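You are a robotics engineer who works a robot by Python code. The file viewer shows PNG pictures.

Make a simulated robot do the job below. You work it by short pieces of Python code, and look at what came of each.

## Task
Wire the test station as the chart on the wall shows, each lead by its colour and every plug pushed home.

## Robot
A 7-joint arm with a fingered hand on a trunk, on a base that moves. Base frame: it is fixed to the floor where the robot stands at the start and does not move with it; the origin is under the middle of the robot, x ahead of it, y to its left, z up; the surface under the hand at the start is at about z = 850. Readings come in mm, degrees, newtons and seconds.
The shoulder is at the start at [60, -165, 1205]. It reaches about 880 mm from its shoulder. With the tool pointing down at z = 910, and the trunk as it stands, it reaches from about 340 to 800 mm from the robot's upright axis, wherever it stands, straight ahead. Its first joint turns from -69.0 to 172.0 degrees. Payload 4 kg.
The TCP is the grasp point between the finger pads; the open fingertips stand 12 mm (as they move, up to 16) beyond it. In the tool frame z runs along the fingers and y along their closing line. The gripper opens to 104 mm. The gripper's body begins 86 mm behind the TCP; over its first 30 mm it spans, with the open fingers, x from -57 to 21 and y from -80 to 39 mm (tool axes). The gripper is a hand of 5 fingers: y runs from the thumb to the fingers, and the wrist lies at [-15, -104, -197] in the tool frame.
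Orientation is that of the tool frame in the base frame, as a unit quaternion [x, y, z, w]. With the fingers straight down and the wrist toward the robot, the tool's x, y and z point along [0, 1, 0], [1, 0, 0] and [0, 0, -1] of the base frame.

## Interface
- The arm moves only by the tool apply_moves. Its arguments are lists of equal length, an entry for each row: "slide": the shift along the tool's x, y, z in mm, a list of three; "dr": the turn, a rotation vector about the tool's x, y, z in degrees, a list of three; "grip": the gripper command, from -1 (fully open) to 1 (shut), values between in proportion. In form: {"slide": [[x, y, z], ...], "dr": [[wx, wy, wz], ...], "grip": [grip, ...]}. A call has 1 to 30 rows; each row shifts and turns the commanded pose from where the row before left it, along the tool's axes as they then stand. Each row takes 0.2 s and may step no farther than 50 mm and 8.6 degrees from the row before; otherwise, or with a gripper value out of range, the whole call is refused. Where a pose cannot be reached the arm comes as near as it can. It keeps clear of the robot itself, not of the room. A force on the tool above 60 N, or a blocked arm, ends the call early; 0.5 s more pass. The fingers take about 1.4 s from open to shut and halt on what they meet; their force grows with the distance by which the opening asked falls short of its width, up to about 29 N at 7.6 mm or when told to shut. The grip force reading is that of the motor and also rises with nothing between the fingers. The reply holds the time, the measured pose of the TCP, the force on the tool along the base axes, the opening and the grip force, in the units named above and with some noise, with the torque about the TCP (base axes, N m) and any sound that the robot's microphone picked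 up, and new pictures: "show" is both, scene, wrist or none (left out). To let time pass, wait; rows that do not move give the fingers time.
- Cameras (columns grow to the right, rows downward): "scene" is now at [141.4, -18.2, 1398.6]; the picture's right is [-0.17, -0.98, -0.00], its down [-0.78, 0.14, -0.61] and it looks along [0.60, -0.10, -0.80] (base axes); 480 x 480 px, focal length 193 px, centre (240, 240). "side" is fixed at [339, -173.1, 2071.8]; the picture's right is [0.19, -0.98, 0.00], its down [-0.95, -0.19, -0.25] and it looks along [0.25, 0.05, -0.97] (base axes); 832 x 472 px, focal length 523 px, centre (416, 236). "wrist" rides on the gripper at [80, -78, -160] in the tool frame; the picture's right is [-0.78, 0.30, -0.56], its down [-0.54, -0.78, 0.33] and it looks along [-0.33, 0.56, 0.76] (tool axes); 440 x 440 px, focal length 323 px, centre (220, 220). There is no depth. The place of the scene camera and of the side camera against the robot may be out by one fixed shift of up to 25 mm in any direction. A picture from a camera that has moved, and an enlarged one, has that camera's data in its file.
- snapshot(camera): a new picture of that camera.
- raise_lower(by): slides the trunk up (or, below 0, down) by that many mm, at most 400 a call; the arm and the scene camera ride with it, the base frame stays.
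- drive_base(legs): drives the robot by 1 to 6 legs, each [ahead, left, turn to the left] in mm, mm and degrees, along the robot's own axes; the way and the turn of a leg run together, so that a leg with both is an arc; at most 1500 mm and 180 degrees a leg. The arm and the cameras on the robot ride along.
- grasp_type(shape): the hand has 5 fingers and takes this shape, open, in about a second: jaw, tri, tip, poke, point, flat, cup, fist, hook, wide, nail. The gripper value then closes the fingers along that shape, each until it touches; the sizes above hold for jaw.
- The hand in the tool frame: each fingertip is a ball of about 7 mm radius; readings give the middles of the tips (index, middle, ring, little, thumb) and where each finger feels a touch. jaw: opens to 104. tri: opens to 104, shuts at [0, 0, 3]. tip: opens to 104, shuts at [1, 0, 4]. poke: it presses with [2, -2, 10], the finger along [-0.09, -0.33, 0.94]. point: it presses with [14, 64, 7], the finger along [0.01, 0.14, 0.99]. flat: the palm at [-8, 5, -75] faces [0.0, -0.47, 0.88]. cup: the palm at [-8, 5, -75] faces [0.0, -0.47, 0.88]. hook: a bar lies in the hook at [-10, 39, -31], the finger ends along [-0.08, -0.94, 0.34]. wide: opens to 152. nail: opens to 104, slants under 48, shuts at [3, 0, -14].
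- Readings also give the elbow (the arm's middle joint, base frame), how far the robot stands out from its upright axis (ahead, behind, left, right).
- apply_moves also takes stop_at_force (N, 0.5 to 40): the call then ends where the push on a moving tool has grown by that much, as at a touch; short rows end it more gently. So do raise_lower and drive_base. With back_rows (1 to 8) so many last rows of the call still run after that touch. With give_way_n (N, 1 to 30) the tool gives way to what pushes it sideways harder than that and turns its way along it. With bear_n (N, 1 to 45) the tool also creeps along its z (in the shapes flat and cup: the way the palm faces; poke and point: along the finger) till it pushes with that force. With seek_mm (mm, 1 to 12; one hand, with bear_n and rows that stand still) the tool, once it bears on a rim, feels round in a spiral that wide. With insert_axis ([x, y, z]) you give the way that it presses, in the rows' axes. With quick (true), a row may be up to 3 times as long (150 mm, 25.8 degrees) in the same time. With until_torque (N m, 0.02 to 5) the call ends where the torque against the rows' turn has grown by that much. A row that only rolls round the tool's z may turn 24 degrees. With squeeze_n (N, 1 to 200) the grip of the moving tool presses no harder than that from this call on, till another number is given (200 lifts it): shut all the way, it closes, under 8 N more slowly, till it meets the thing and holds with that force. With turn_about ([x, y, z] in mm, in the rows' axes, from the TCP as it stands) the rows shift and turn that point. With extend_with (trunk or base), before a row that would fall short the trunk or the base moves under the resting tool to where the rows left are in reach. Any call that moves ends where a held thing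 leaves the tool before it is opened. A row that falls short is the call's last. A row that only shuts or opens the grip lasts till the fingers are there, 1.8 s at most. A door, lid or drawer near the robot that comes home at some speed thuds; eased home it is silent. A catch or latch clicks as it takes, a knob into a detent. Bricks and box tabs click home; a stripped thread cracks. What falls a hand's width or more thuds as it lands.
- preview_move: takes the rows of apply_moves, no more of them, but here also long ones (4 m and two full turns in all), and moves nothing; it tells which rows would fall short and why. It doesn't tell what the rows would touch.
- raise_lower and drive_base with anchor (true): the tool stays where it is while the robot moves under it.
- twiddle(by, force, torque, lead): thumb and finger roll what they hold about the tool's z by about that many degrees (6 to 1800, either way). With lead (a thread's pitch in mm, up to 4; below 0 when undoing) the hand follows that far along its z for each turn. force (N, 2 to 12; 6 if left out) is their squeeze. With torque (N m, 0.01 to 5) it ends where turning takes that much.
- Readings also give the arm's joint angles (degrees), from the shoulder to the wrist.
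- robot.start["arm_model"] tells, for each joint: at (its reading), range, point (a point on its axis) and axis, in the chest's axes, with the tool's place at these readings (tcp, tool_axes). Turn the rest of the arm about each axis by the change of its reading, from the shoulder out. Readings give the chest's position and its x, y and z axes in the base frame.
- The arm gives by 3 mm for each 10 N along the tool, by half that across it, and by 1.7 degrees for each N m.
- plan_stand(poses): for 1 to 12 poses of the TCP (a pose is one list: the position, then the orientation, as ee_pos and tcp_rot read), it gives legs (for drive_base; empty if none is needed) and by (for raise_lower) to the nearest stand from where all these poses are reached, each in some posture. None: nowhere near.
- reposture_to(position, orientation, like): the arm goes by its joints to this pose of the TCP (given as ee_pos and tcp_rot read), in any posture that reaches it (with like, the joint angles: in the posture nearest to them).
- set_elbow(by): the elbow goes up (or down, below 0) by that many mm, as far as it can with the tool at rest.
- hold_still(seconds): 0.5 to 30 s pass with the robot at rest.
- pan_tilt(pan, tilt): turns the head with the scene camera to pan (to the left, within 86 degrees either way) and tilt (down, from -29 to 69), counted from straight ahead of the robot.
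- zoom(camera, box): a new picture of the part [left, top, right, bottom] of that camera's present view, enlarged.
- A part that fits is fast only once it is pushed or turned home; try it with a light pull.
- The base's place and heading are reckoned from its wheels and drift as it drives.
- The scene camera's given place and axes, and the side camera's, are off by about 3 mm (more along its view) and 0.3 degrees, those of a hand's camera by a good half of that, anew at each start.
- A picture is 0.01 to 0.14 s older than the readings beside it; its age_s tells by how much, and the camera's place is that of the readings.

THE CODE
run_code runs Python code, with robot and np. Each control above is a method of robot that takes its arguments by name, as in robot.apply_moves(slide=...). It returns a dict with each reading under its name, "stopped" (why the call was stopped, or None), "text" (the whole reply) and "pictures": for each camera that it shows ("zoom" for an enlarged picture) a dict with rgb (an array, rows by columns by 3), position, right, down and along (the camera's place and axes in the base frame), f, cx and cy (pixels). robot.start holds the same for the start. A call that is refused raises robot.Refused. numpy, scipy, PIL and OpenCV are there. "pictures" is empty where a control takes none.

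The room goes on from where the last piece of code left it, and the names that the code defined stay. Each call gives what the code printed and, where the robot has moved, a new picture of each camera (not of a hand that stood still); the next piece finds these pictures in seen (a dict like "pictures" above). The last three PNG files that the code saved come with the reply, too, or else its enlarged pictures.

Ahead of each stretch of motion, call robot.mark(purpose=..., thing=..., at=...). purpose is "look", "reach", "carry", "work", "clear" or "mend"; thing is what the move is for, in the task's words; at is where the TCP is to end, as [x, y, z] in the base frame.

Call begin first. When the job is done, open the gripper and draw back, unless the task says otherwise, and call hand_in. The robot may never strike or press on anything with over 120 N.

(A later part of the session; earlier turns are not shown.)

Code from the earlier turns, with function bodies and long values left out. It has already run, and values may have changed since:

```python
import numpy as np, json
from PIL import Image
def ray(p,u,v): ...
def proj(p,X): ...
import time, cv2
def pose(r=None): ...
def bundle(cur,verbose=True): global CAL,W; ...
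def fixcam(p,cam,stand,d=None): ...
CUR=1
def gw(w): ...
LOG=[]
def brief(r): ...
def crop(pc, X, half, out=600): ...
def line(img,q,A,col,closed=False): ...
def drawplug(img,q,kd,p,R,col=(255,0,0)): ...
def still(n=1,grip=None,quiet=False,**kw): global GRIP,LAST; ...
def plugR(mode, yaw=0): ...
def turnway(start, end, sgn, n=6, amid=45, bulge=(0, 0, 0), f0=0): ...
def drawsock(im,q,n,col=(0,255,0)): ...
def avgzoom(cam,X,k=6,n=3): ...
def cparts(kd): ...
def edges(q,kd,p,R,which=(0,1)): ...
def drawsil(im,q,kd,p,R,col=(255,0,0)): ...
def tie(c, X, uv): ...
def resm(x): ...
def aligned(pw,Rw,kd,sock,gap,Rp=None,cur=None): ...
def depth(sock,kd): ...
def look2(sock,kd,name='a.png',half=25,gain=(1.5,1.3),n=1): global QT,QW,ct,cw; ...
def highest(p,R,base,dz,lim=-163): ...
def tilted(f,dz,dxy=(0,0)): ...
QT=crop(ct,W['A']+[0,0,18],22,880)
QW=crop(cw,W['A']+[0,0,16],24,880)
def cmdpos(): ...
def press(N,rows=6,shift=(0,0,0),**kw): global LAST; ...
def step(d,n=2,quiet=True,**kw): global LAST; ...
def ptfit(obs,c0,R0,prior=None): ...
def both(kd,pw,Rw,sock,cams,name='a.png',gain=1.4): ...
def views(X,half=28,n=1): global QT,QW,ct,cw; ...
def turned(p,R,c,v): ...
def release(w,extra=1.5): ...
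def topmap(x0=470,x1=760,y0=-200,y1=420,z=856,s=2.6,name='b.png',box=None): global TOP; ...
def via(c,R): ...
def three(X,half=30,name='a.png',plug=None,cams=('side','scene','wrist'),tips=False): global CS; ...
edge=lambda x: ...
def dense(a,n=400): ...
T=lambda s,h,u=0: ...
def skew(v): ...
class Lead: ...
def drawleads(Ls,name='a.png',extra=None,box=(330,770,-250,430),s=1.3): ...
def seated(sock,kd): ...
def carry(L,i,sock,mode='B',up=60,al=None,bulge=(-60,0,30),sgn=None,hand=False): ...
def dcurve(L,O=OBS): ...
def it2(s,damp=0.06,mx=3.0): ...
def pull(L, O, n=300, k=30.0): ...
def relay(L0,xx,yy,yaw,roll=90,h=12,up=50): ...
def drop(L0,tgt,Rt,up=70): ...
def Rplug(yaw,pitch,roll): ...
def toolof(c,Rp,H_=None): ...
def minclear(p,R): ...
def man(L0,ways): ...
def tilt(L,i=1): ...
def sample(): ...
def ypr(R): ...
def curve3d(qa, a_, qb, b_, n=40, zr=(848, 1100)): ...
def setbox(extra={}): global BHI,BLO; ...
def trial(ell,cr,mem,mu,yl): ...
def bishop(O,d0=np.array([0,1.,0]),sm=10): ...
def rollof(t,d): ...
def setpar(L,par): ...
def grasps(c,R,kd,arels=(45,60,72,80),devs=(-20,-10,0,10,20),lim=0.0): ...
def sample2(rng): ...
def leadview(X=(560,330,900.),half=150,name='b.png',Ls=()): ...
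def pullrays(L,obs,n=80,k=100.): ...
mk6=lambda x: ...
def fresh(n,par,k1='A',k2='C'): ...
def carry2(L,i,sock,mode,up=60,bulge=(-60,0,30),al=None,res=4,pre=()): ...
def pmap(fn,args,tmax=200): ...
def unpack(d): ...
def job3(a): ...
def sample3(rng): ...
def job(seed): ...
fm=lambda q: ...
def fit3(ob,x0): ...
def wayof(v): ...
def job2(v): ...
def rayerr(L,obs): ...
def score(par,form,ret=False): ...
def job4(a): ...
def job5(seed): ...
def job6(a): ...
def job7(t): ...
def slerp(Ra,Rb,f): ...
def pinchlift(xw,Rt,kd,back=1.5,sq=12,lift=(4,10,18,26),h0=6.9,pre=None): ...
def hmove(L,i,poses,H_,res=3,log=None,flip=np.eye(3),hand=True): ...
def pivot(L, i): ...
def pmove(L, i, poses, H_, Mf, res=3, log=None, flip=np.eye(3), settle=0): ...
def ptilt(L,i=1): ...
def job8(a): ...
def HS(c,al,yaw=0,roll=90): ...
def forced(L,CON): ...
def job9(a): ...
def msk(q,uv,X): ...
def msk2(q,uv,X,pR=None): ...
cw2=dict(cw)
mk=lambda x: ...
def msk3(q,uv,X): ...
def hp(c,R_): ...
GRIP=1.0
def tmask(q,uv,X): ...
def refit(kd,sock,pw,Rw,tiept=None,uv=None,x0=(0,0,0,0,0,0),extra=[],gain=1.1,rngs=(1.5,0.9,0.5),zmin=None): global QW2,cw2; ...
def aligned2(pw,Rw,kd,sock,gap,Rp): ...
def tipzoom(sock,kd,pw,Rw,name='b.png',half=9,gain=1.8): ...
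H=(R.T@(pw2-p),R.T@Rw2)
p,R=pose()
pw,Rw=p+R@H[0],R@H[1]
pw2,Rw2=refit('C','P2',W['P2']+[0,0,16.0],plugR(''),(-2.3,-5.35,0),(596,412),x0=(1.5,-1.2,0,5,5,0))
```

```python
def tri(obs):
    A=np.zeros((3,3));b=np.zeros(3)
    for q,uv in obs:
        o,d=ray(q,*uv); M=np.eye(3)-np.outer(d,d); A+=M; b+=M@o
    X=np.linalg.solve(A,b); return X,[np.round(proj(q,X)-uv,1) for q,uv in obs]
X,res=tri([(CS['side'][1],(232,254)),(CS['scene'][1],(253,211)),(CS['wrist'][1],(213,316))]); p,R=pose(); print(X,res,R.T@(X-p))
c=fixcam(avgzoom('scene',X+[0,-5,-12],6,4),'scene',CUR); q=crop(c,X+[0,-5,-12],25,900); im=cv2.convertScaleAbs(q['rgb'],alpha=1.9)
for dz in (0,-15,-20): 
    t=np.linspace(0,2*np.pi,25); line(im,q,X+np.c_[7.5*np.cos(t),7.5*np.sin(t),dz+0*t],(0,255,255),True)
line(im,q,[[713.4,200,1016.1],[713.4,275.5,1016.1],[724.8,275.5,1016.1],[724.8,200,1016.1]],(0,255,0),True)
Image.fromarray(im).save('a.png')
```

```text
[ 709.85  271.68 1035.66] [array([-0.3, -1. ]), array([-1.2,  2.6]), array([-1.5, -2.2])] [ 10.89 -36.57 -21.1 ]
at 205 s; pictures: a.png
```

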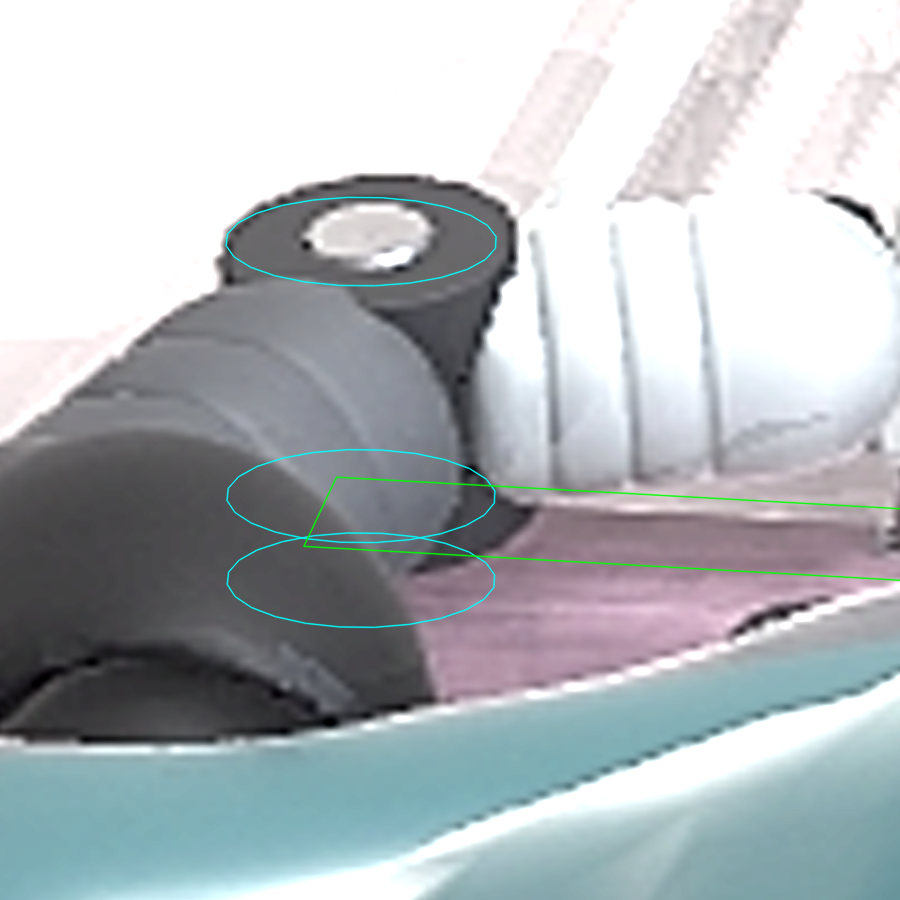

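```python
p,R=pose(); H=(R.T@(pw2-p),R.T@Rw2)
r=step([-1.0,2.0,-0.5],n=2); print(depth('P2','C'))
r=step([-0.4,1.2,-3.0],n=2,squeeze_n=16); print(depth('P2','C'))
p,R=pose(); pw,Rw=p+R@H[0],R@H[1]
views(pw+[0,0,-5],24,2); both('C',pw,Rw,'P2',[QT,QW],gain=1.2)
```

```text
[729.2, 234.4, 1024.4] cmd [ 727.4  237.8 1019.8] F [-0.36, -3.56, 8.82] [-0.4, -3.2, 8.2] T [0.11, 0.09, 0.03] tips [3.8, 8.4, -12.8] [5.3, -12.6, -13.4]  
[ 0.27  0.79 -1.78]
[727.5, 236.9, 1023.2] cmd [ 727.   238.8 1016.8] F [-1.43, -4.17, 10.58] [-0.8, -4.7, 10.8] T [0.06, 0.12, 0.09] tips [2.8, 9.8, -12.0] [5.4, -12.0, -14.9]  
[-1.44  3.29 -2.98]
at 207 s; pictures: scene, wrist, side, a.png
```

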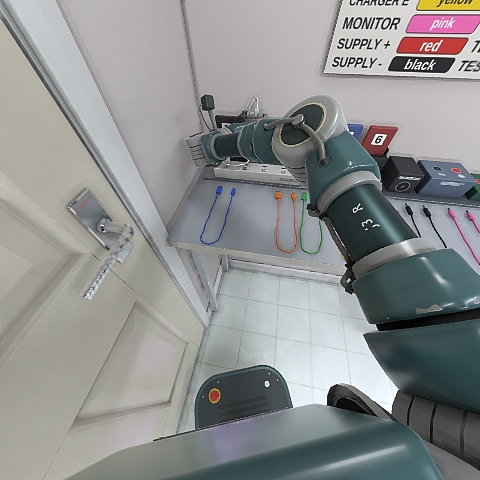

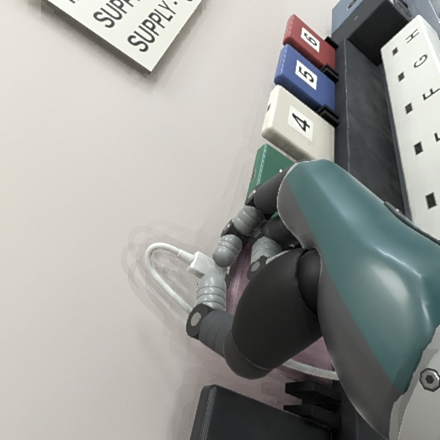

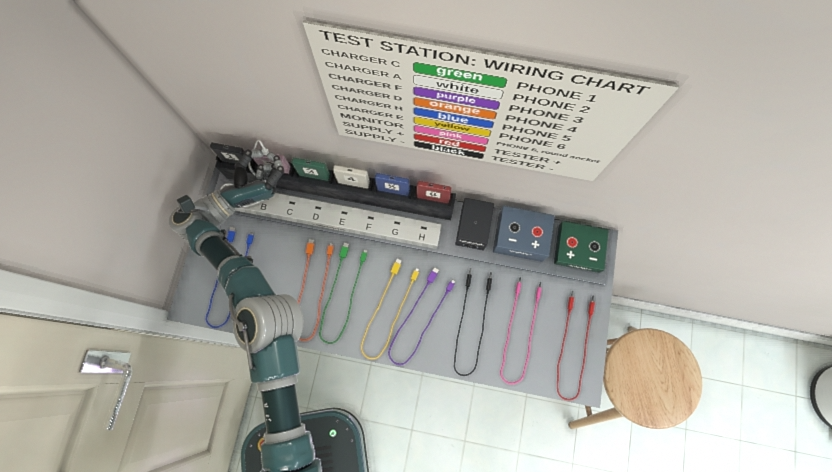

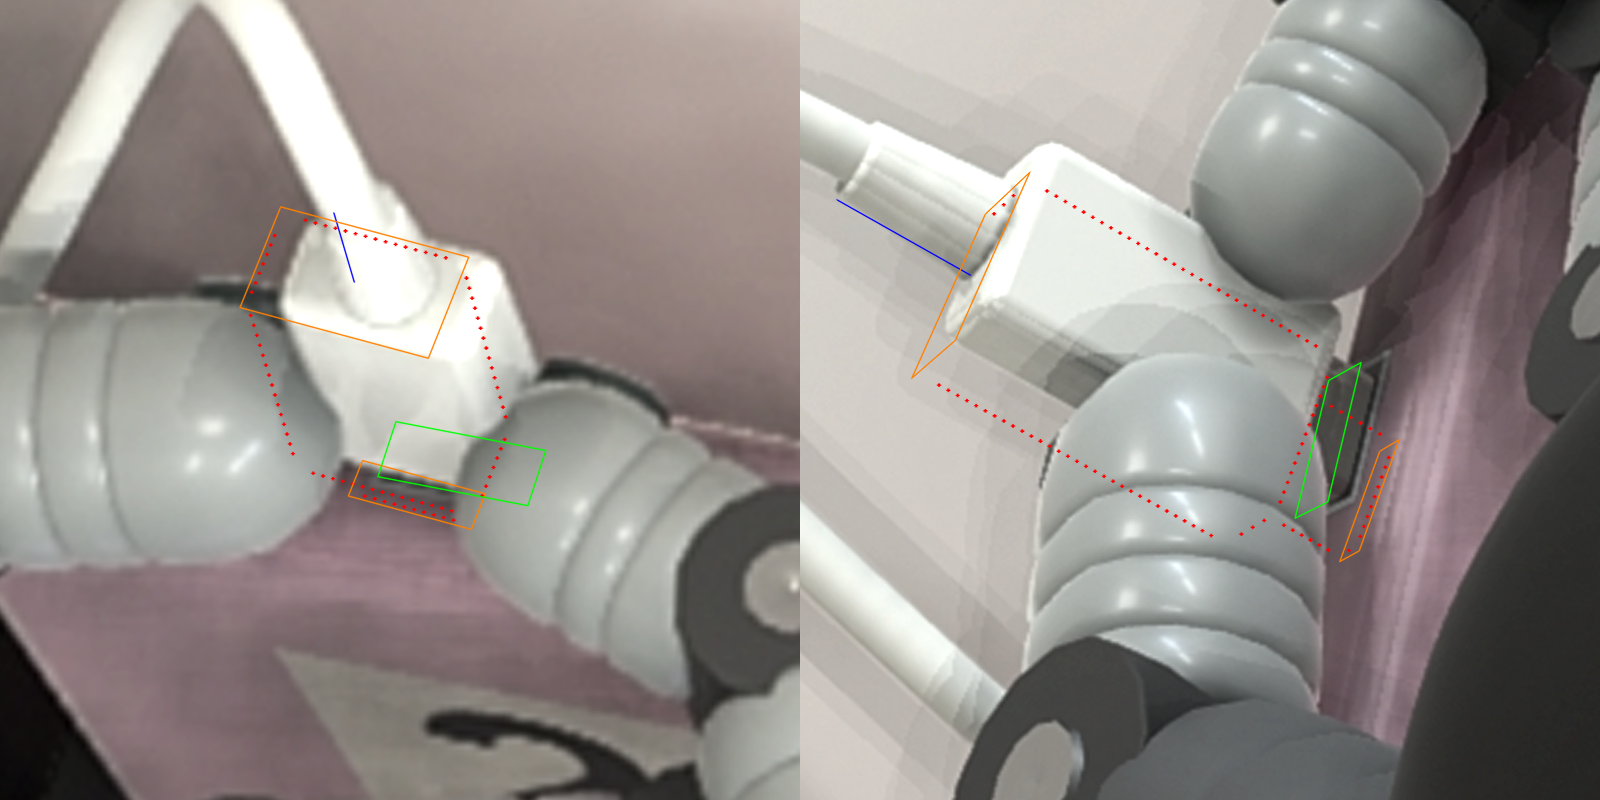

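```python
pw2,Rw2=refit('C','P2',W['P2']+[0,0,14.7],plugR(''),(-2.3,-5.35,0),(591,350),x0=(1.0,-1.2,0,5,4,0))
tipzoom('P2','C',pw2,Rw2)
c=fixcam(avgzoom('scene',X+[0,-15,-12],6,4),'scene',CUR); q=crop(c,X+[0,-15,-12],30,900); im=cv2.convertScaleAbs(q['rgb'],alpha=1.7); drawsil(im,q,'C',pw2,Rw2)
Image.fromarray(im).save('c.png')
```

```text
tie [0.9  0.51 1.11]
x [ 0.52 -1.02  0.28  3.74  1.64 -0.03] fit 0.95 tip-sock [ 0.03  0.1  -2.17] tilt [ 3.74  1.64 -0.03] in tool [ 8.36 -0.25 -7.15]
at 207 s; pictures: a.png, b.png, c.png
```

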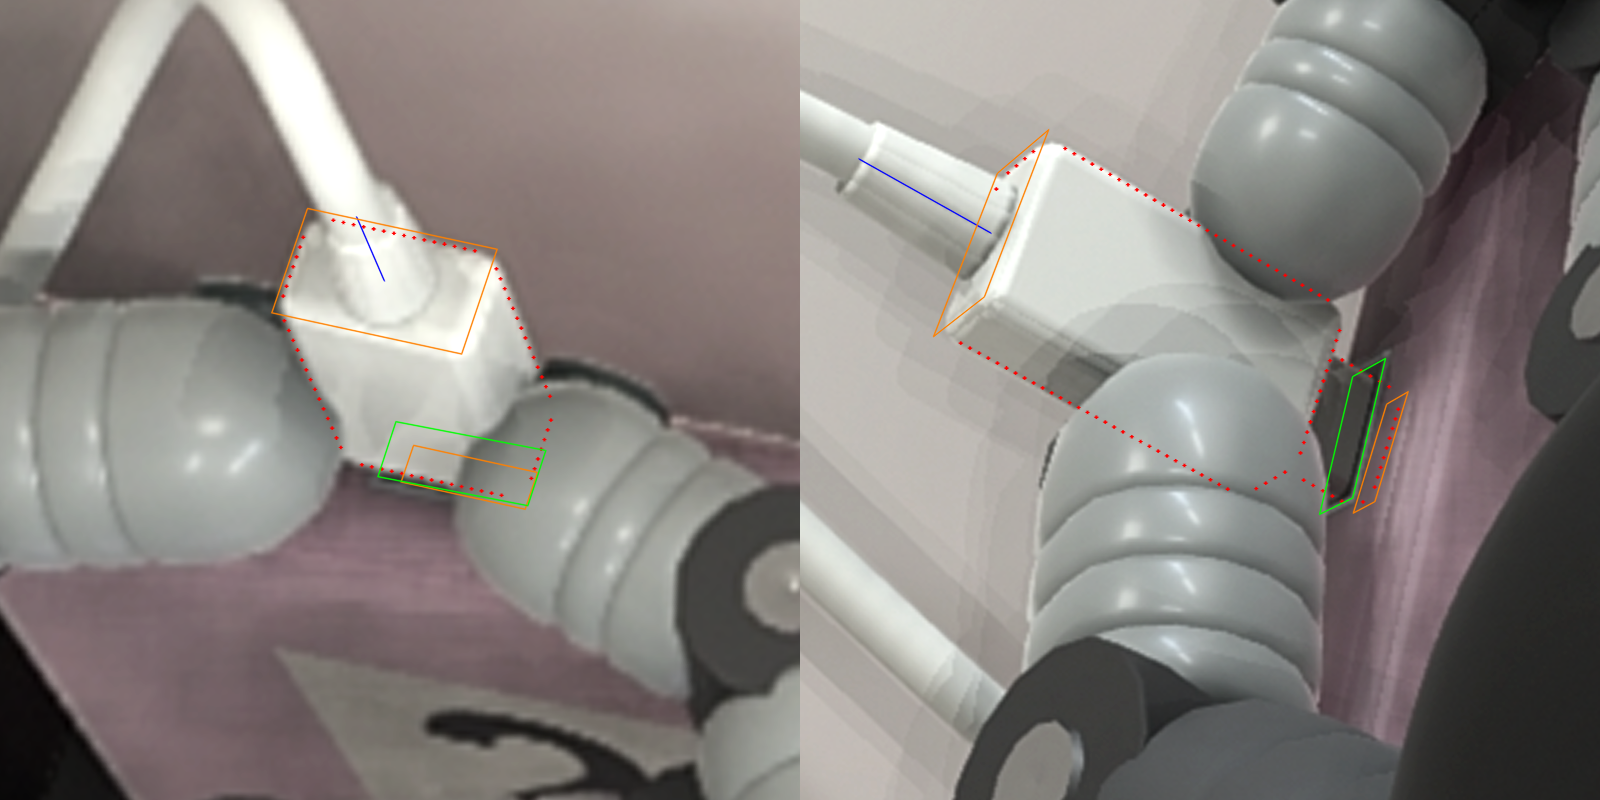

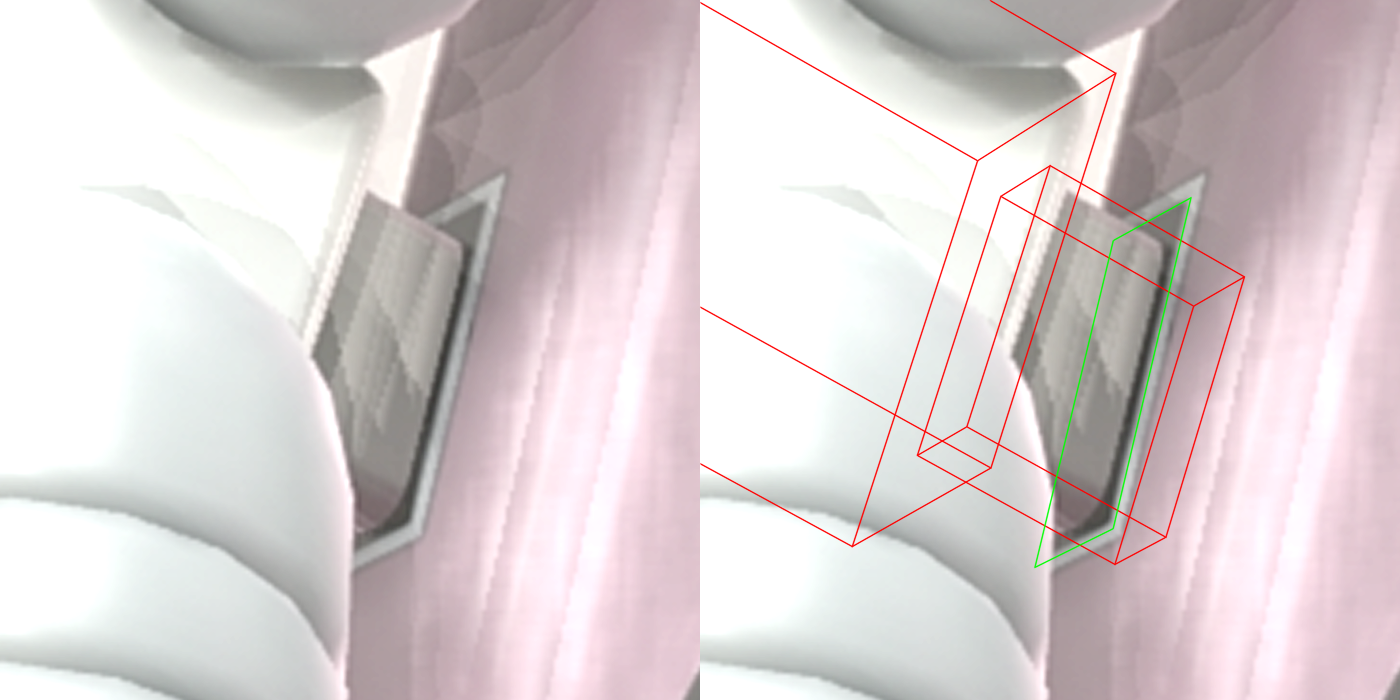

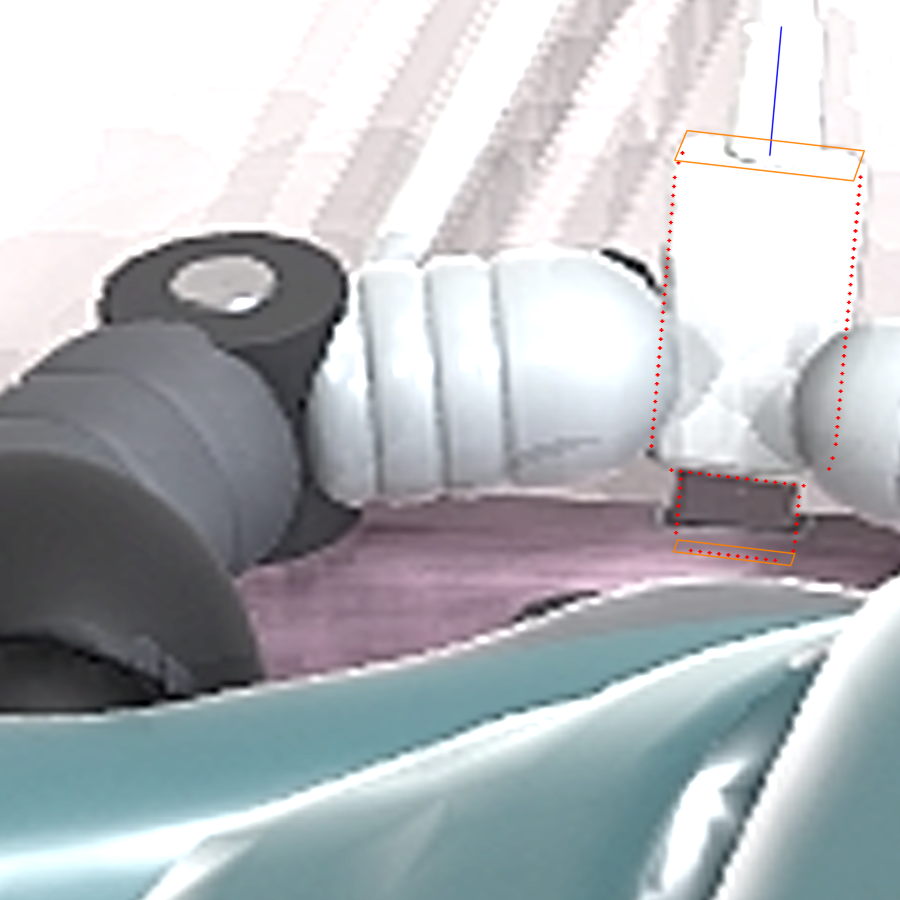

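```python
Xc=np.array([712,272,1015.])
out=[];CS={}
for cam,k in (('side',6),('scene',4),('wrist',2)):
    c=fixcam(avgzoom(cam,Xc,k,3),cam,CUR); q=crop(c,Xc,55,640); CS[cam]=(c,q); im=cv2.convertScaleAbs(q['rgb'],alpha=1.5)
    for y0 in (238.5,330.7):
        line(im,q,[[713.4,y0-37,1016.1],[713.4,y0+37,1016.1],[724.8,y0+37,1016.1],[724.8,y0-37,1016.1]],(0,255,0),True)
    out.append(im)
Image.fromarray(np.hstack(out)).save('a.png')
```

```text
at 207 s; pictures: a.png
```

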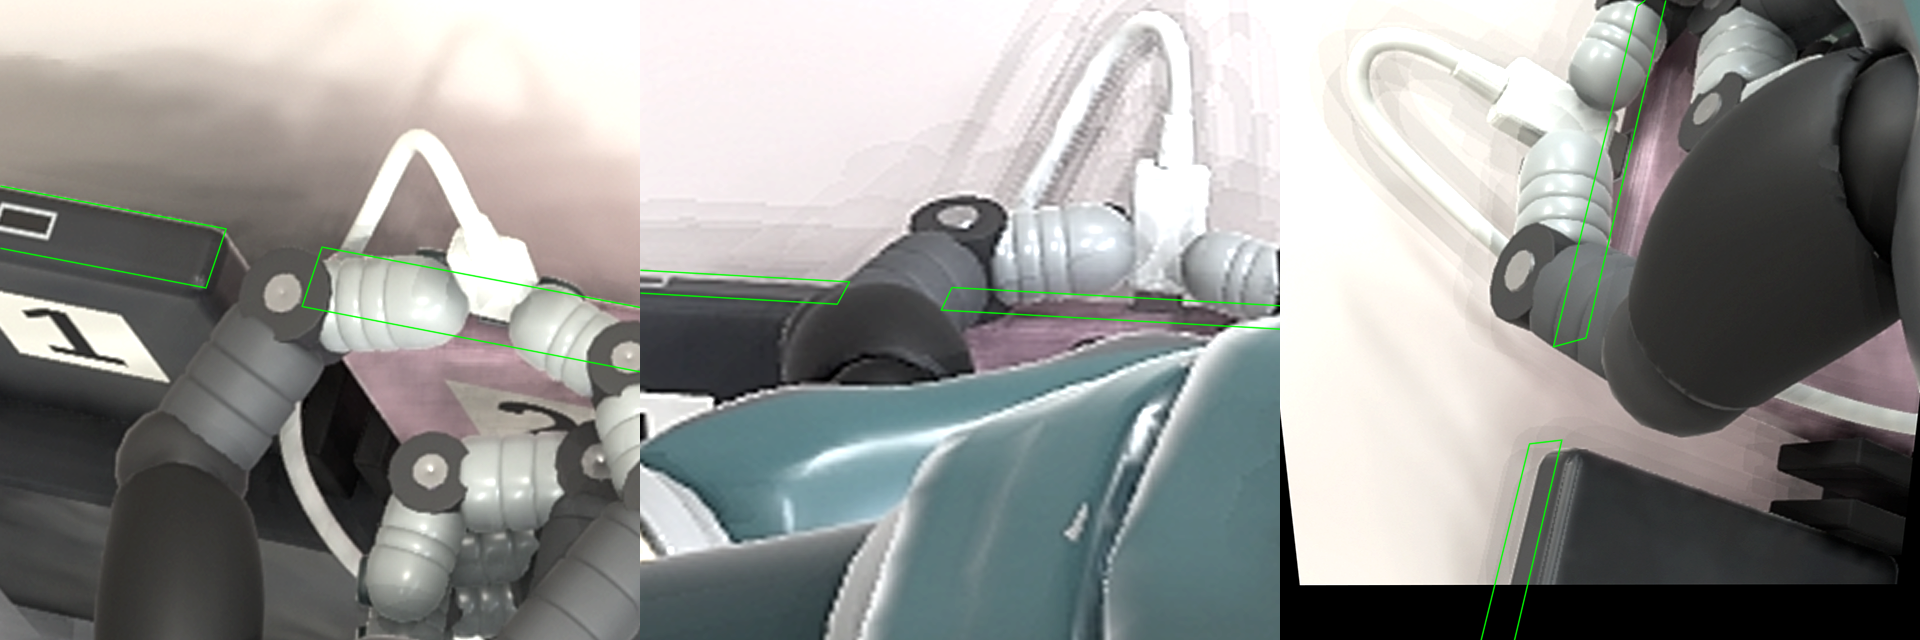

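```python
Xs_,e_=curve3d(CS['side'][1],[(470,215),(445,165),(415,135),(392,160),(372,200),(350,248)],CS['scene'][1],[(1180-640,110),(1178-640,55),(1150-640,18),(1110-640,60),(1075-640,120),(1028-640,200),(1000-640,250)],n=12); print(np.c_[Xs_,e_].round(1))
Xs_,e_=curve3d(CS['side'][1],[(470,215),(445,165),(415,135),(392,160),(372,200),(350,248)],CS['wrist'][1],[(1455-1280,62),(1410-1280,40),(1370-1280,45),(1355-1280,80),(1385-1280,130),(1440-1280,190),(1505-1280,245),(1550-1280,283)],n=12); print(np.c_[Xs_,e_].round(1))
print(tri([(CS['side'][1],(290,440)),(CS['wrist'][1],(1800-1280,395))]))
```

```text
[[ 719.9  234.9 1057.2    0. ]
 [ 720.3  235.4 1059.5    0. ]
 [ 722.4  236.9 1062.6    0.1]
 [ 725.2  239.2 1065.1    0. ]
 [ 728.2  242.7 1065.     0.6]
 [ 731.7  248.3 1058.2    0. ]
 [ 732.   252.8 1051.6    0.8]
 [ 730.4  256.  1046.2    1.1]
 [ 729.2  259.  1040.3    0.9]
 [ 728.4  262.  1033.9    0.5]
 [ 727.6  264.9 1027.6    0. ]
 [ 725.4  266.7 1024.2    0. ]]
[[ 720.   235.1 1056.8    0. ]
 [ 720.3  235.5 1059.4    0. ]
 [ 722.2  236.8 1063.     0.1]
 [ 725.4  239.5 1064.6    0. ]
 [ 729.1  243.5 1062.9    0. ]
 [ 730.6  247.1 1061.     1.8]
 [ 728.1  248.6 1061.6    2. ]
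 [ 724.7  250.  1060.8    1. ]
 [ 723.5  252.9 1055.     0.5]
 [ 722.8  256.  1048.5    0. ]
 [ 722.   258.9 1042.1    0.1]
 [ 720.5  261.4 1037.1    0. ]]
(array([696.59, 279.44, 985.53]), [array([10.6, 18.6]), array([-19.4,  10.9])])
at 207 s; pictures: none, as the robot has not moved
```

```python
r=robot.snapshot(camera='wrist'); print([k for k in r.keys()]); print(r['text'][:600])
r=robot.preview_move(slide=[[0,0,0]],dr=[[0,0,0]],grip=[GRIP]); print(r['text'])
```

```text
['stopped', 'text', 'taken', 'pictures']
taken
every row is in reach
fingertips at the last pose, as now bent (base frame): [[714.0, 230.0, 1019.0], [669.0, 246.0, 1005.0], [664.0, 249.0, 987.0], [659.0, 251.0, 975.0], [713.0, 252.0, 1021.0]]
at 207 s; pictures: scene, wrist, side
```

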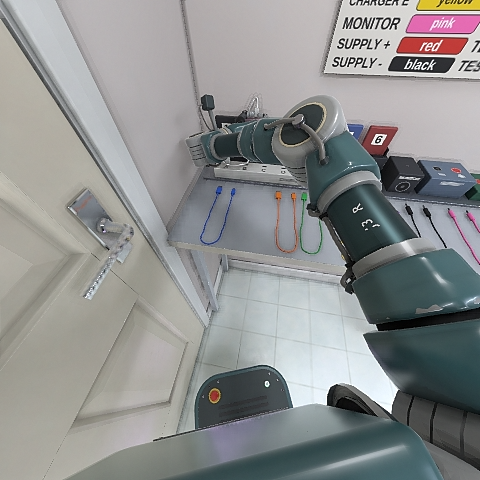

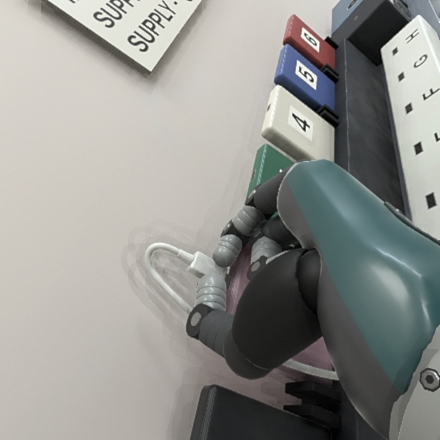

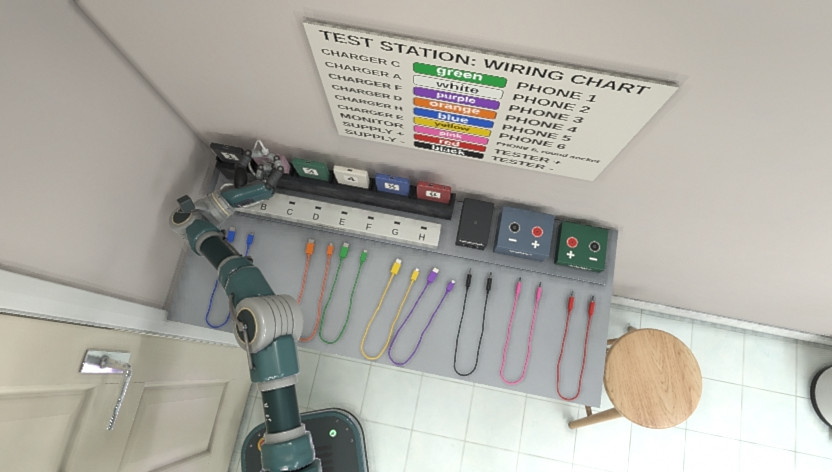

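```python
p,R=pose(); H=(R.T@(pw2-p),R.T@Rw2); ax=R.T@np.array([0,1.0,0])
r=robot.apply_moves(slide=[[0,0,0]]*6,dr=[(ax*a).tolist() for a in (3,5,5,3,0,0)],grip=[1]*6,turn_about=[3.5,-1,-10.5]); LAST=r; LOG.append(r); brief(r); print(cmdpos())
views(pw2+[0,0,-3],24,3); both('C',pw2,Rw2,'P2',[QT,QW],gain=1.2)
```

```text
t 207.8 p [727.0, 235.6, 1017.3] F [0.7, -4.4, 9.2] T [0.06, 0.08, 0.06] w 5.0 ff 15.7 q [103, 4, -126, 52, -134, 98, 14] el [368, 102, 1140]
   > mean force: [0.46, -4.32, 10.59]
   > touch: [[0.7, 6.4, -8.7], -, -, -, [2.8, -7.4, -7.6]]
   > joints allow a turn about the tool's z of: [180.0, -70.0]
   tips [2.8, 9.8, -12.0] [5.4, -12.0, -14.9]
[ 725.78  238.83 1014.25]
at 208 s; pictures: scene, wrist, side, a.png
```

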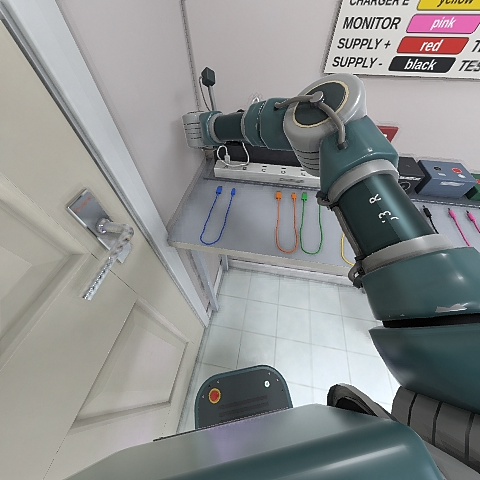

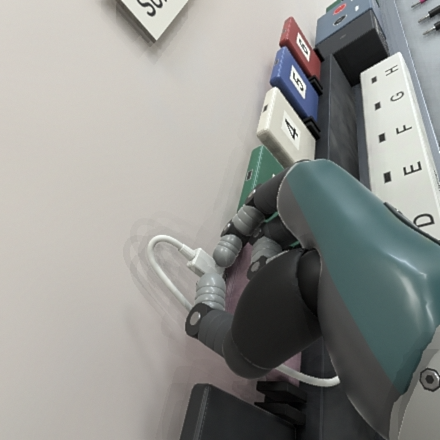

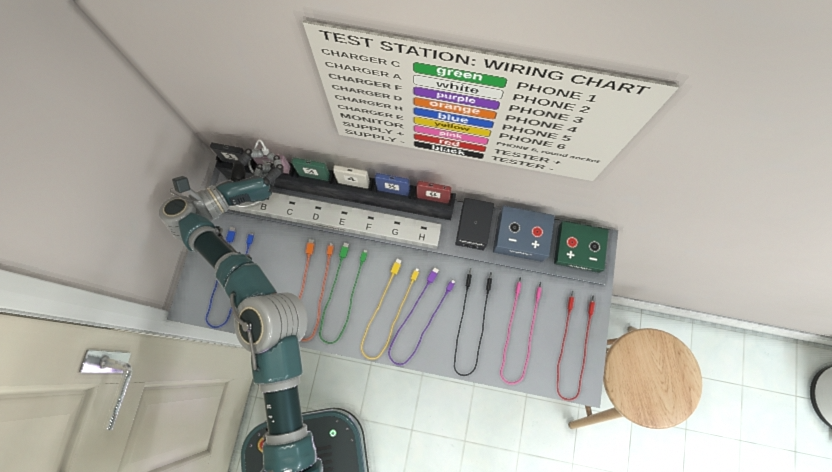

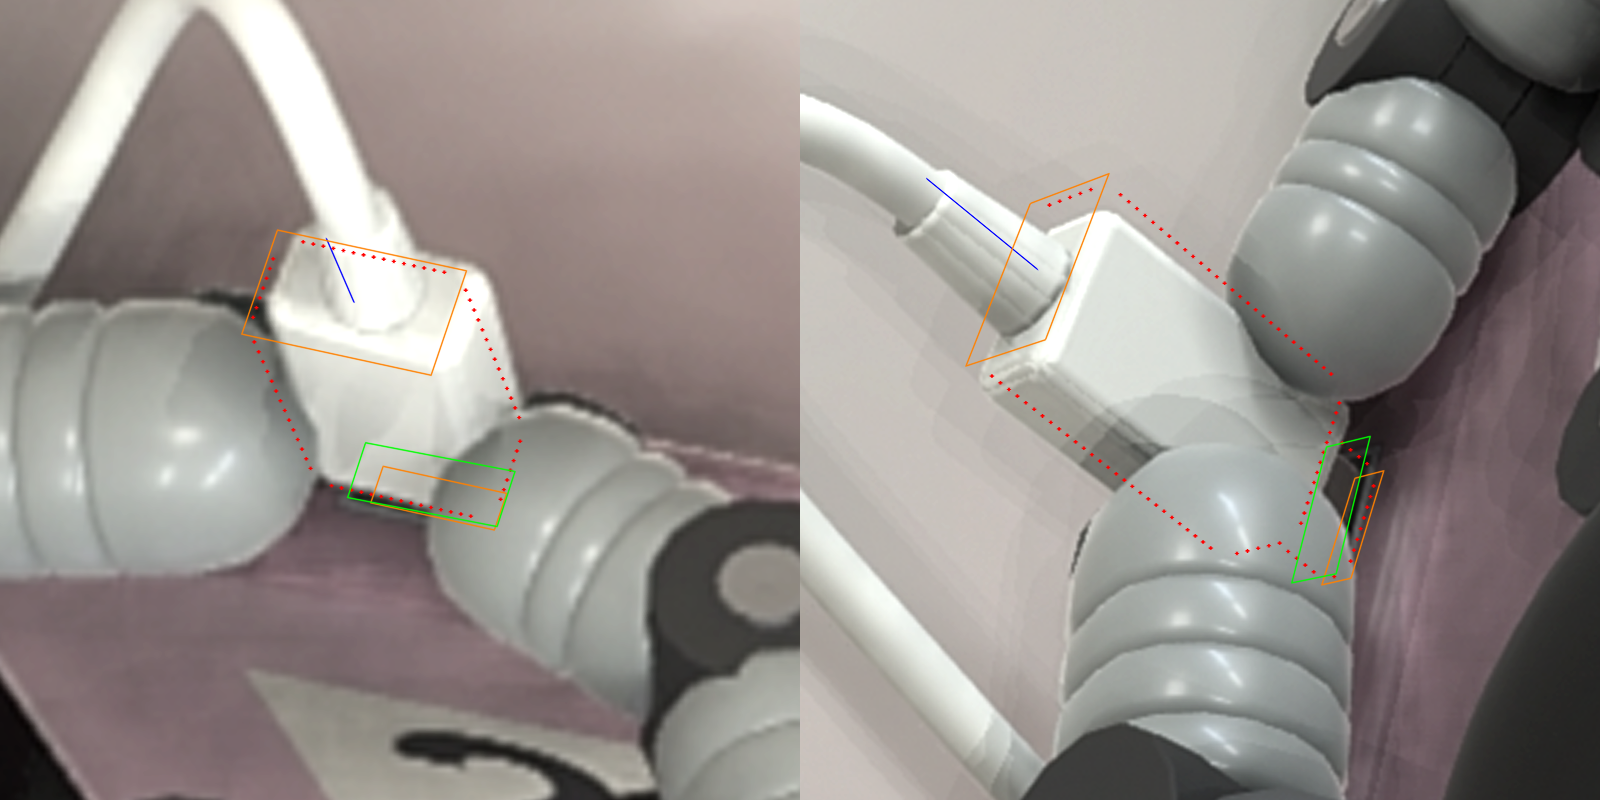

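```python
Image.fromarray(cv2.convertScaleAbs(QW['rgb'][330:680,450:750],alpha=2.5)).resize((900,1050)).save('c.png')
pw3,Rw3=refit('C','P2',W['P2']+[0,0,14.4],plugR(''),(-2.3,-5.35,0),(588,437),x0=(0.8,-1.6,0,6,3,0))
tipzoom('P2','C',pw3,Rw3,gain=2.5)
```

```text
tie [ 0.41 -0.29  0.67]
x [ 1.87 -0.89 -1.41  4.2   5.52 -2.86] fit 0.93 tip-sock [ 0.25  0.4  -4.09] tilt [ 4.2   5.52 -2.86] in tool [10.25 -1.63 -8.27]
at 208 s; pictures: c.png, a.png, b.png
```

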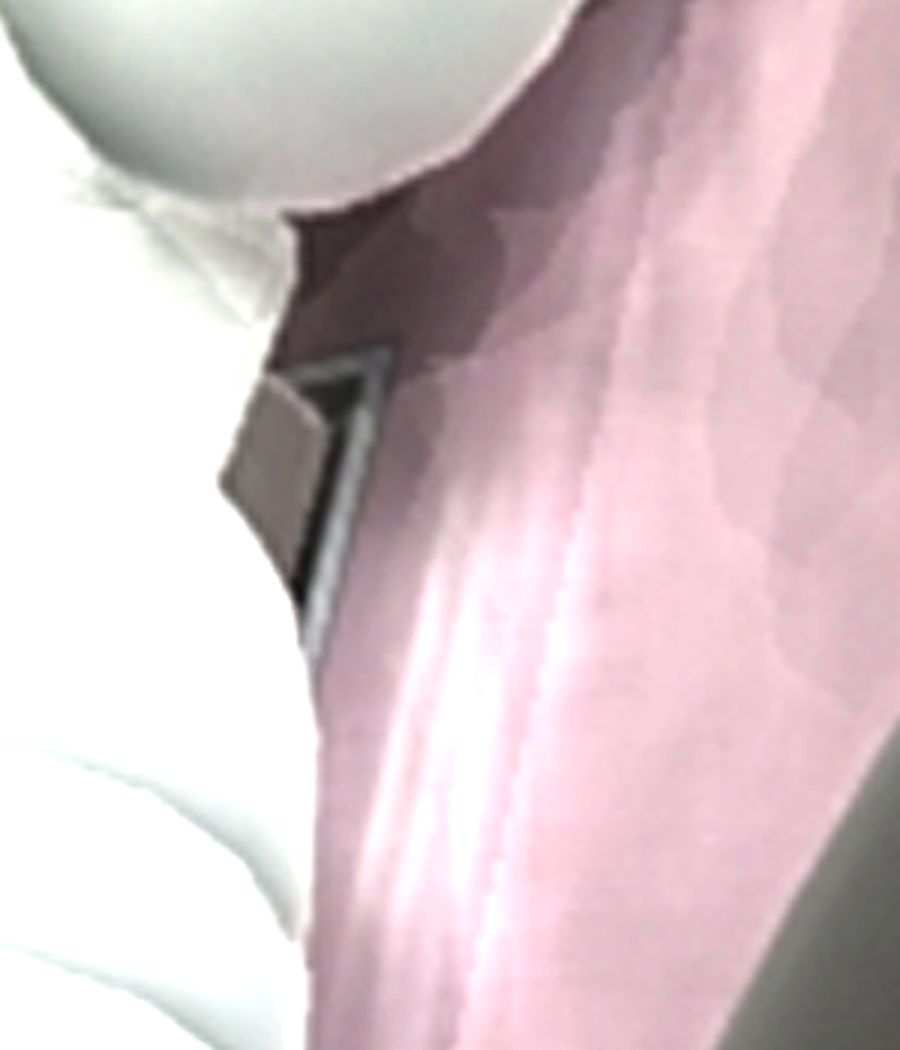

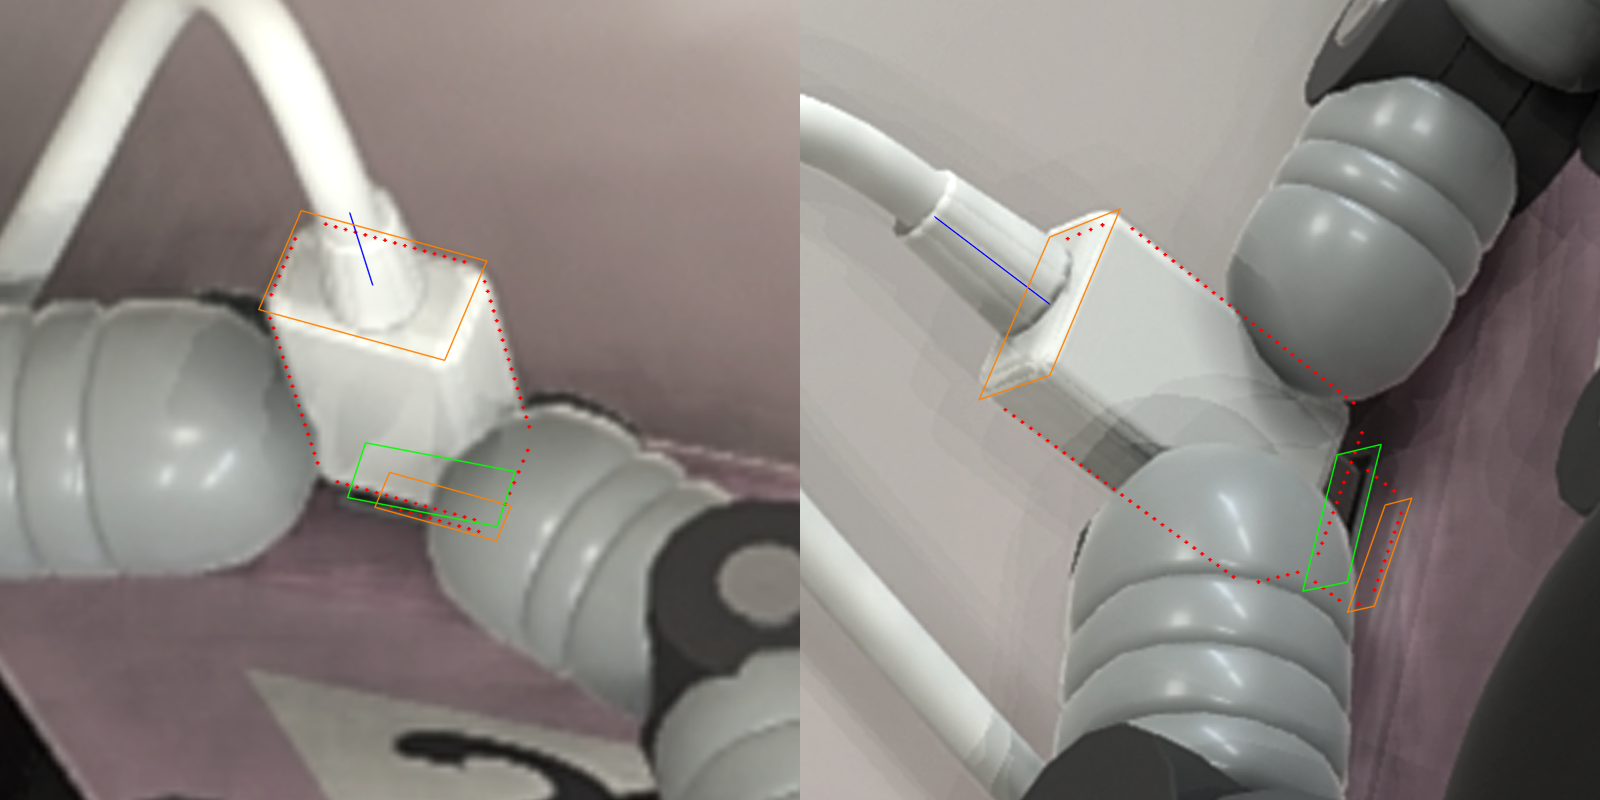

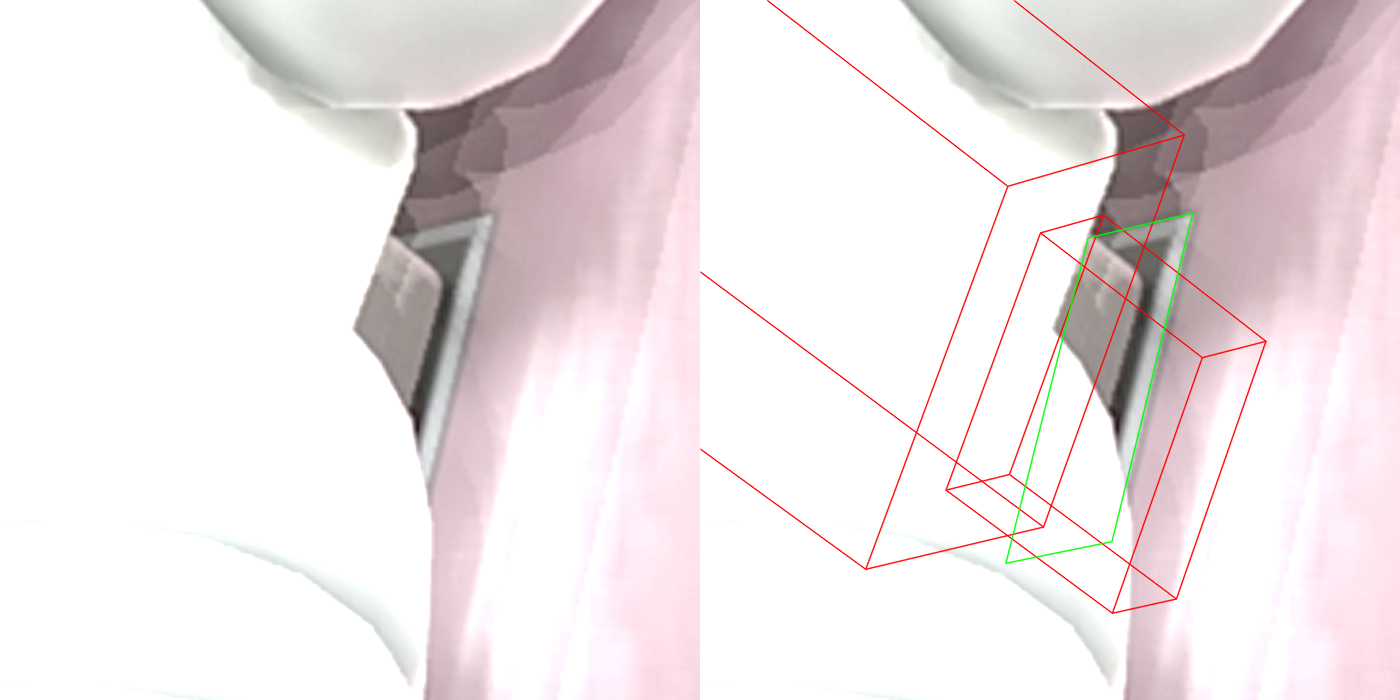

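```python
pw3,Rw3=refit('C','P2',W['P2']+[0,0,14.4],plugR(''),(-2.3,-5.35,0),(581,446),x0=(0.8,-1.3,0,5,4,0))
```

```text
tie [-0.01 -0.85  0.67]
x [ 1.37 -1.39 -0.18  4.42  5.23 -2.42] fit 0.96 tip-sock [-0.16 -0.03 -2.86] tilt [ 4.42  5.23 -2.42] in tool [11.37 -1.12 -8.96]
at 208 s; pictures: a.png
```

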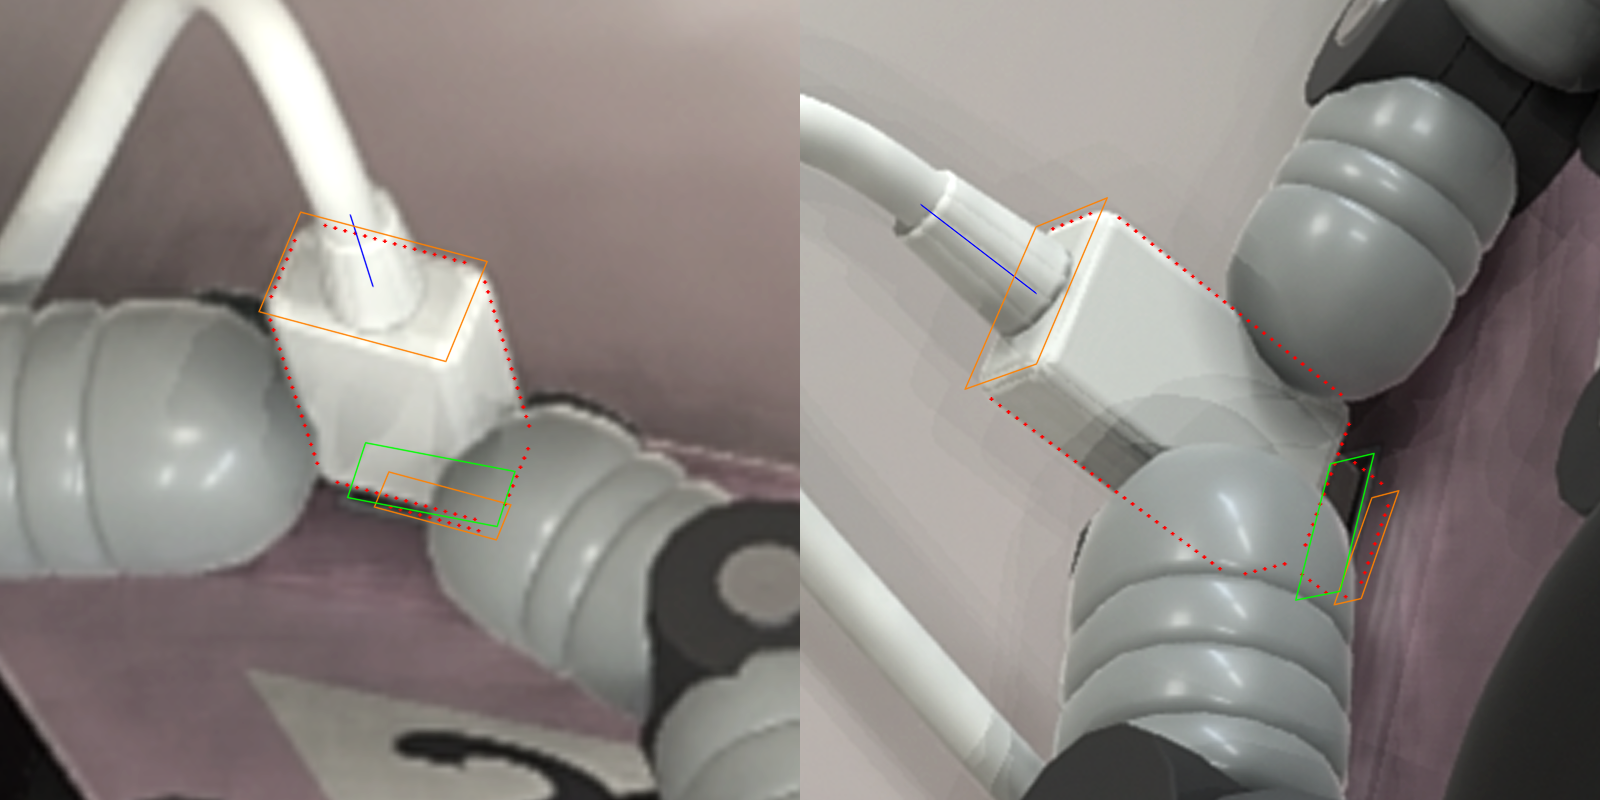

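```python
r=step([-0.5,-2.3,2.0],n=1)
r=still(1,grip=gw(21))
views(pw3+[0,0,-3],24,2); both('C',pw3,Rw3,'P2',[QT,QW],gain=1.2)
```

```text
[727.0, 235.5, 1017.2] cmd [ 725.6  236.9 1015.9] F None [0.3, -2.4, 8.8] T [0.03, 0.02, 0.05] tips [2.8, 9.8, -12.0] [5.4, -12.0, -14.9]  
t 210.7 p [727.5, 235.6, 1018.9] F [-1.0, -0.4, -1.0] T [0.0, -0.01, -0.01] w 22.6 ff 0.0 q [103, 4, -126, 53, -134, 98, 14] el [368, 97, 1136]
   > mean force: [-0.47, -0.52, 1.29]
   > joints allow a turn about the tool's z of: [180.0, -70.0]
   tips [3.9, 17.6, -14.7] [1.8, -19.8, -14.6]
at 211 s; pictures: scene, wrist, side, a.png
```

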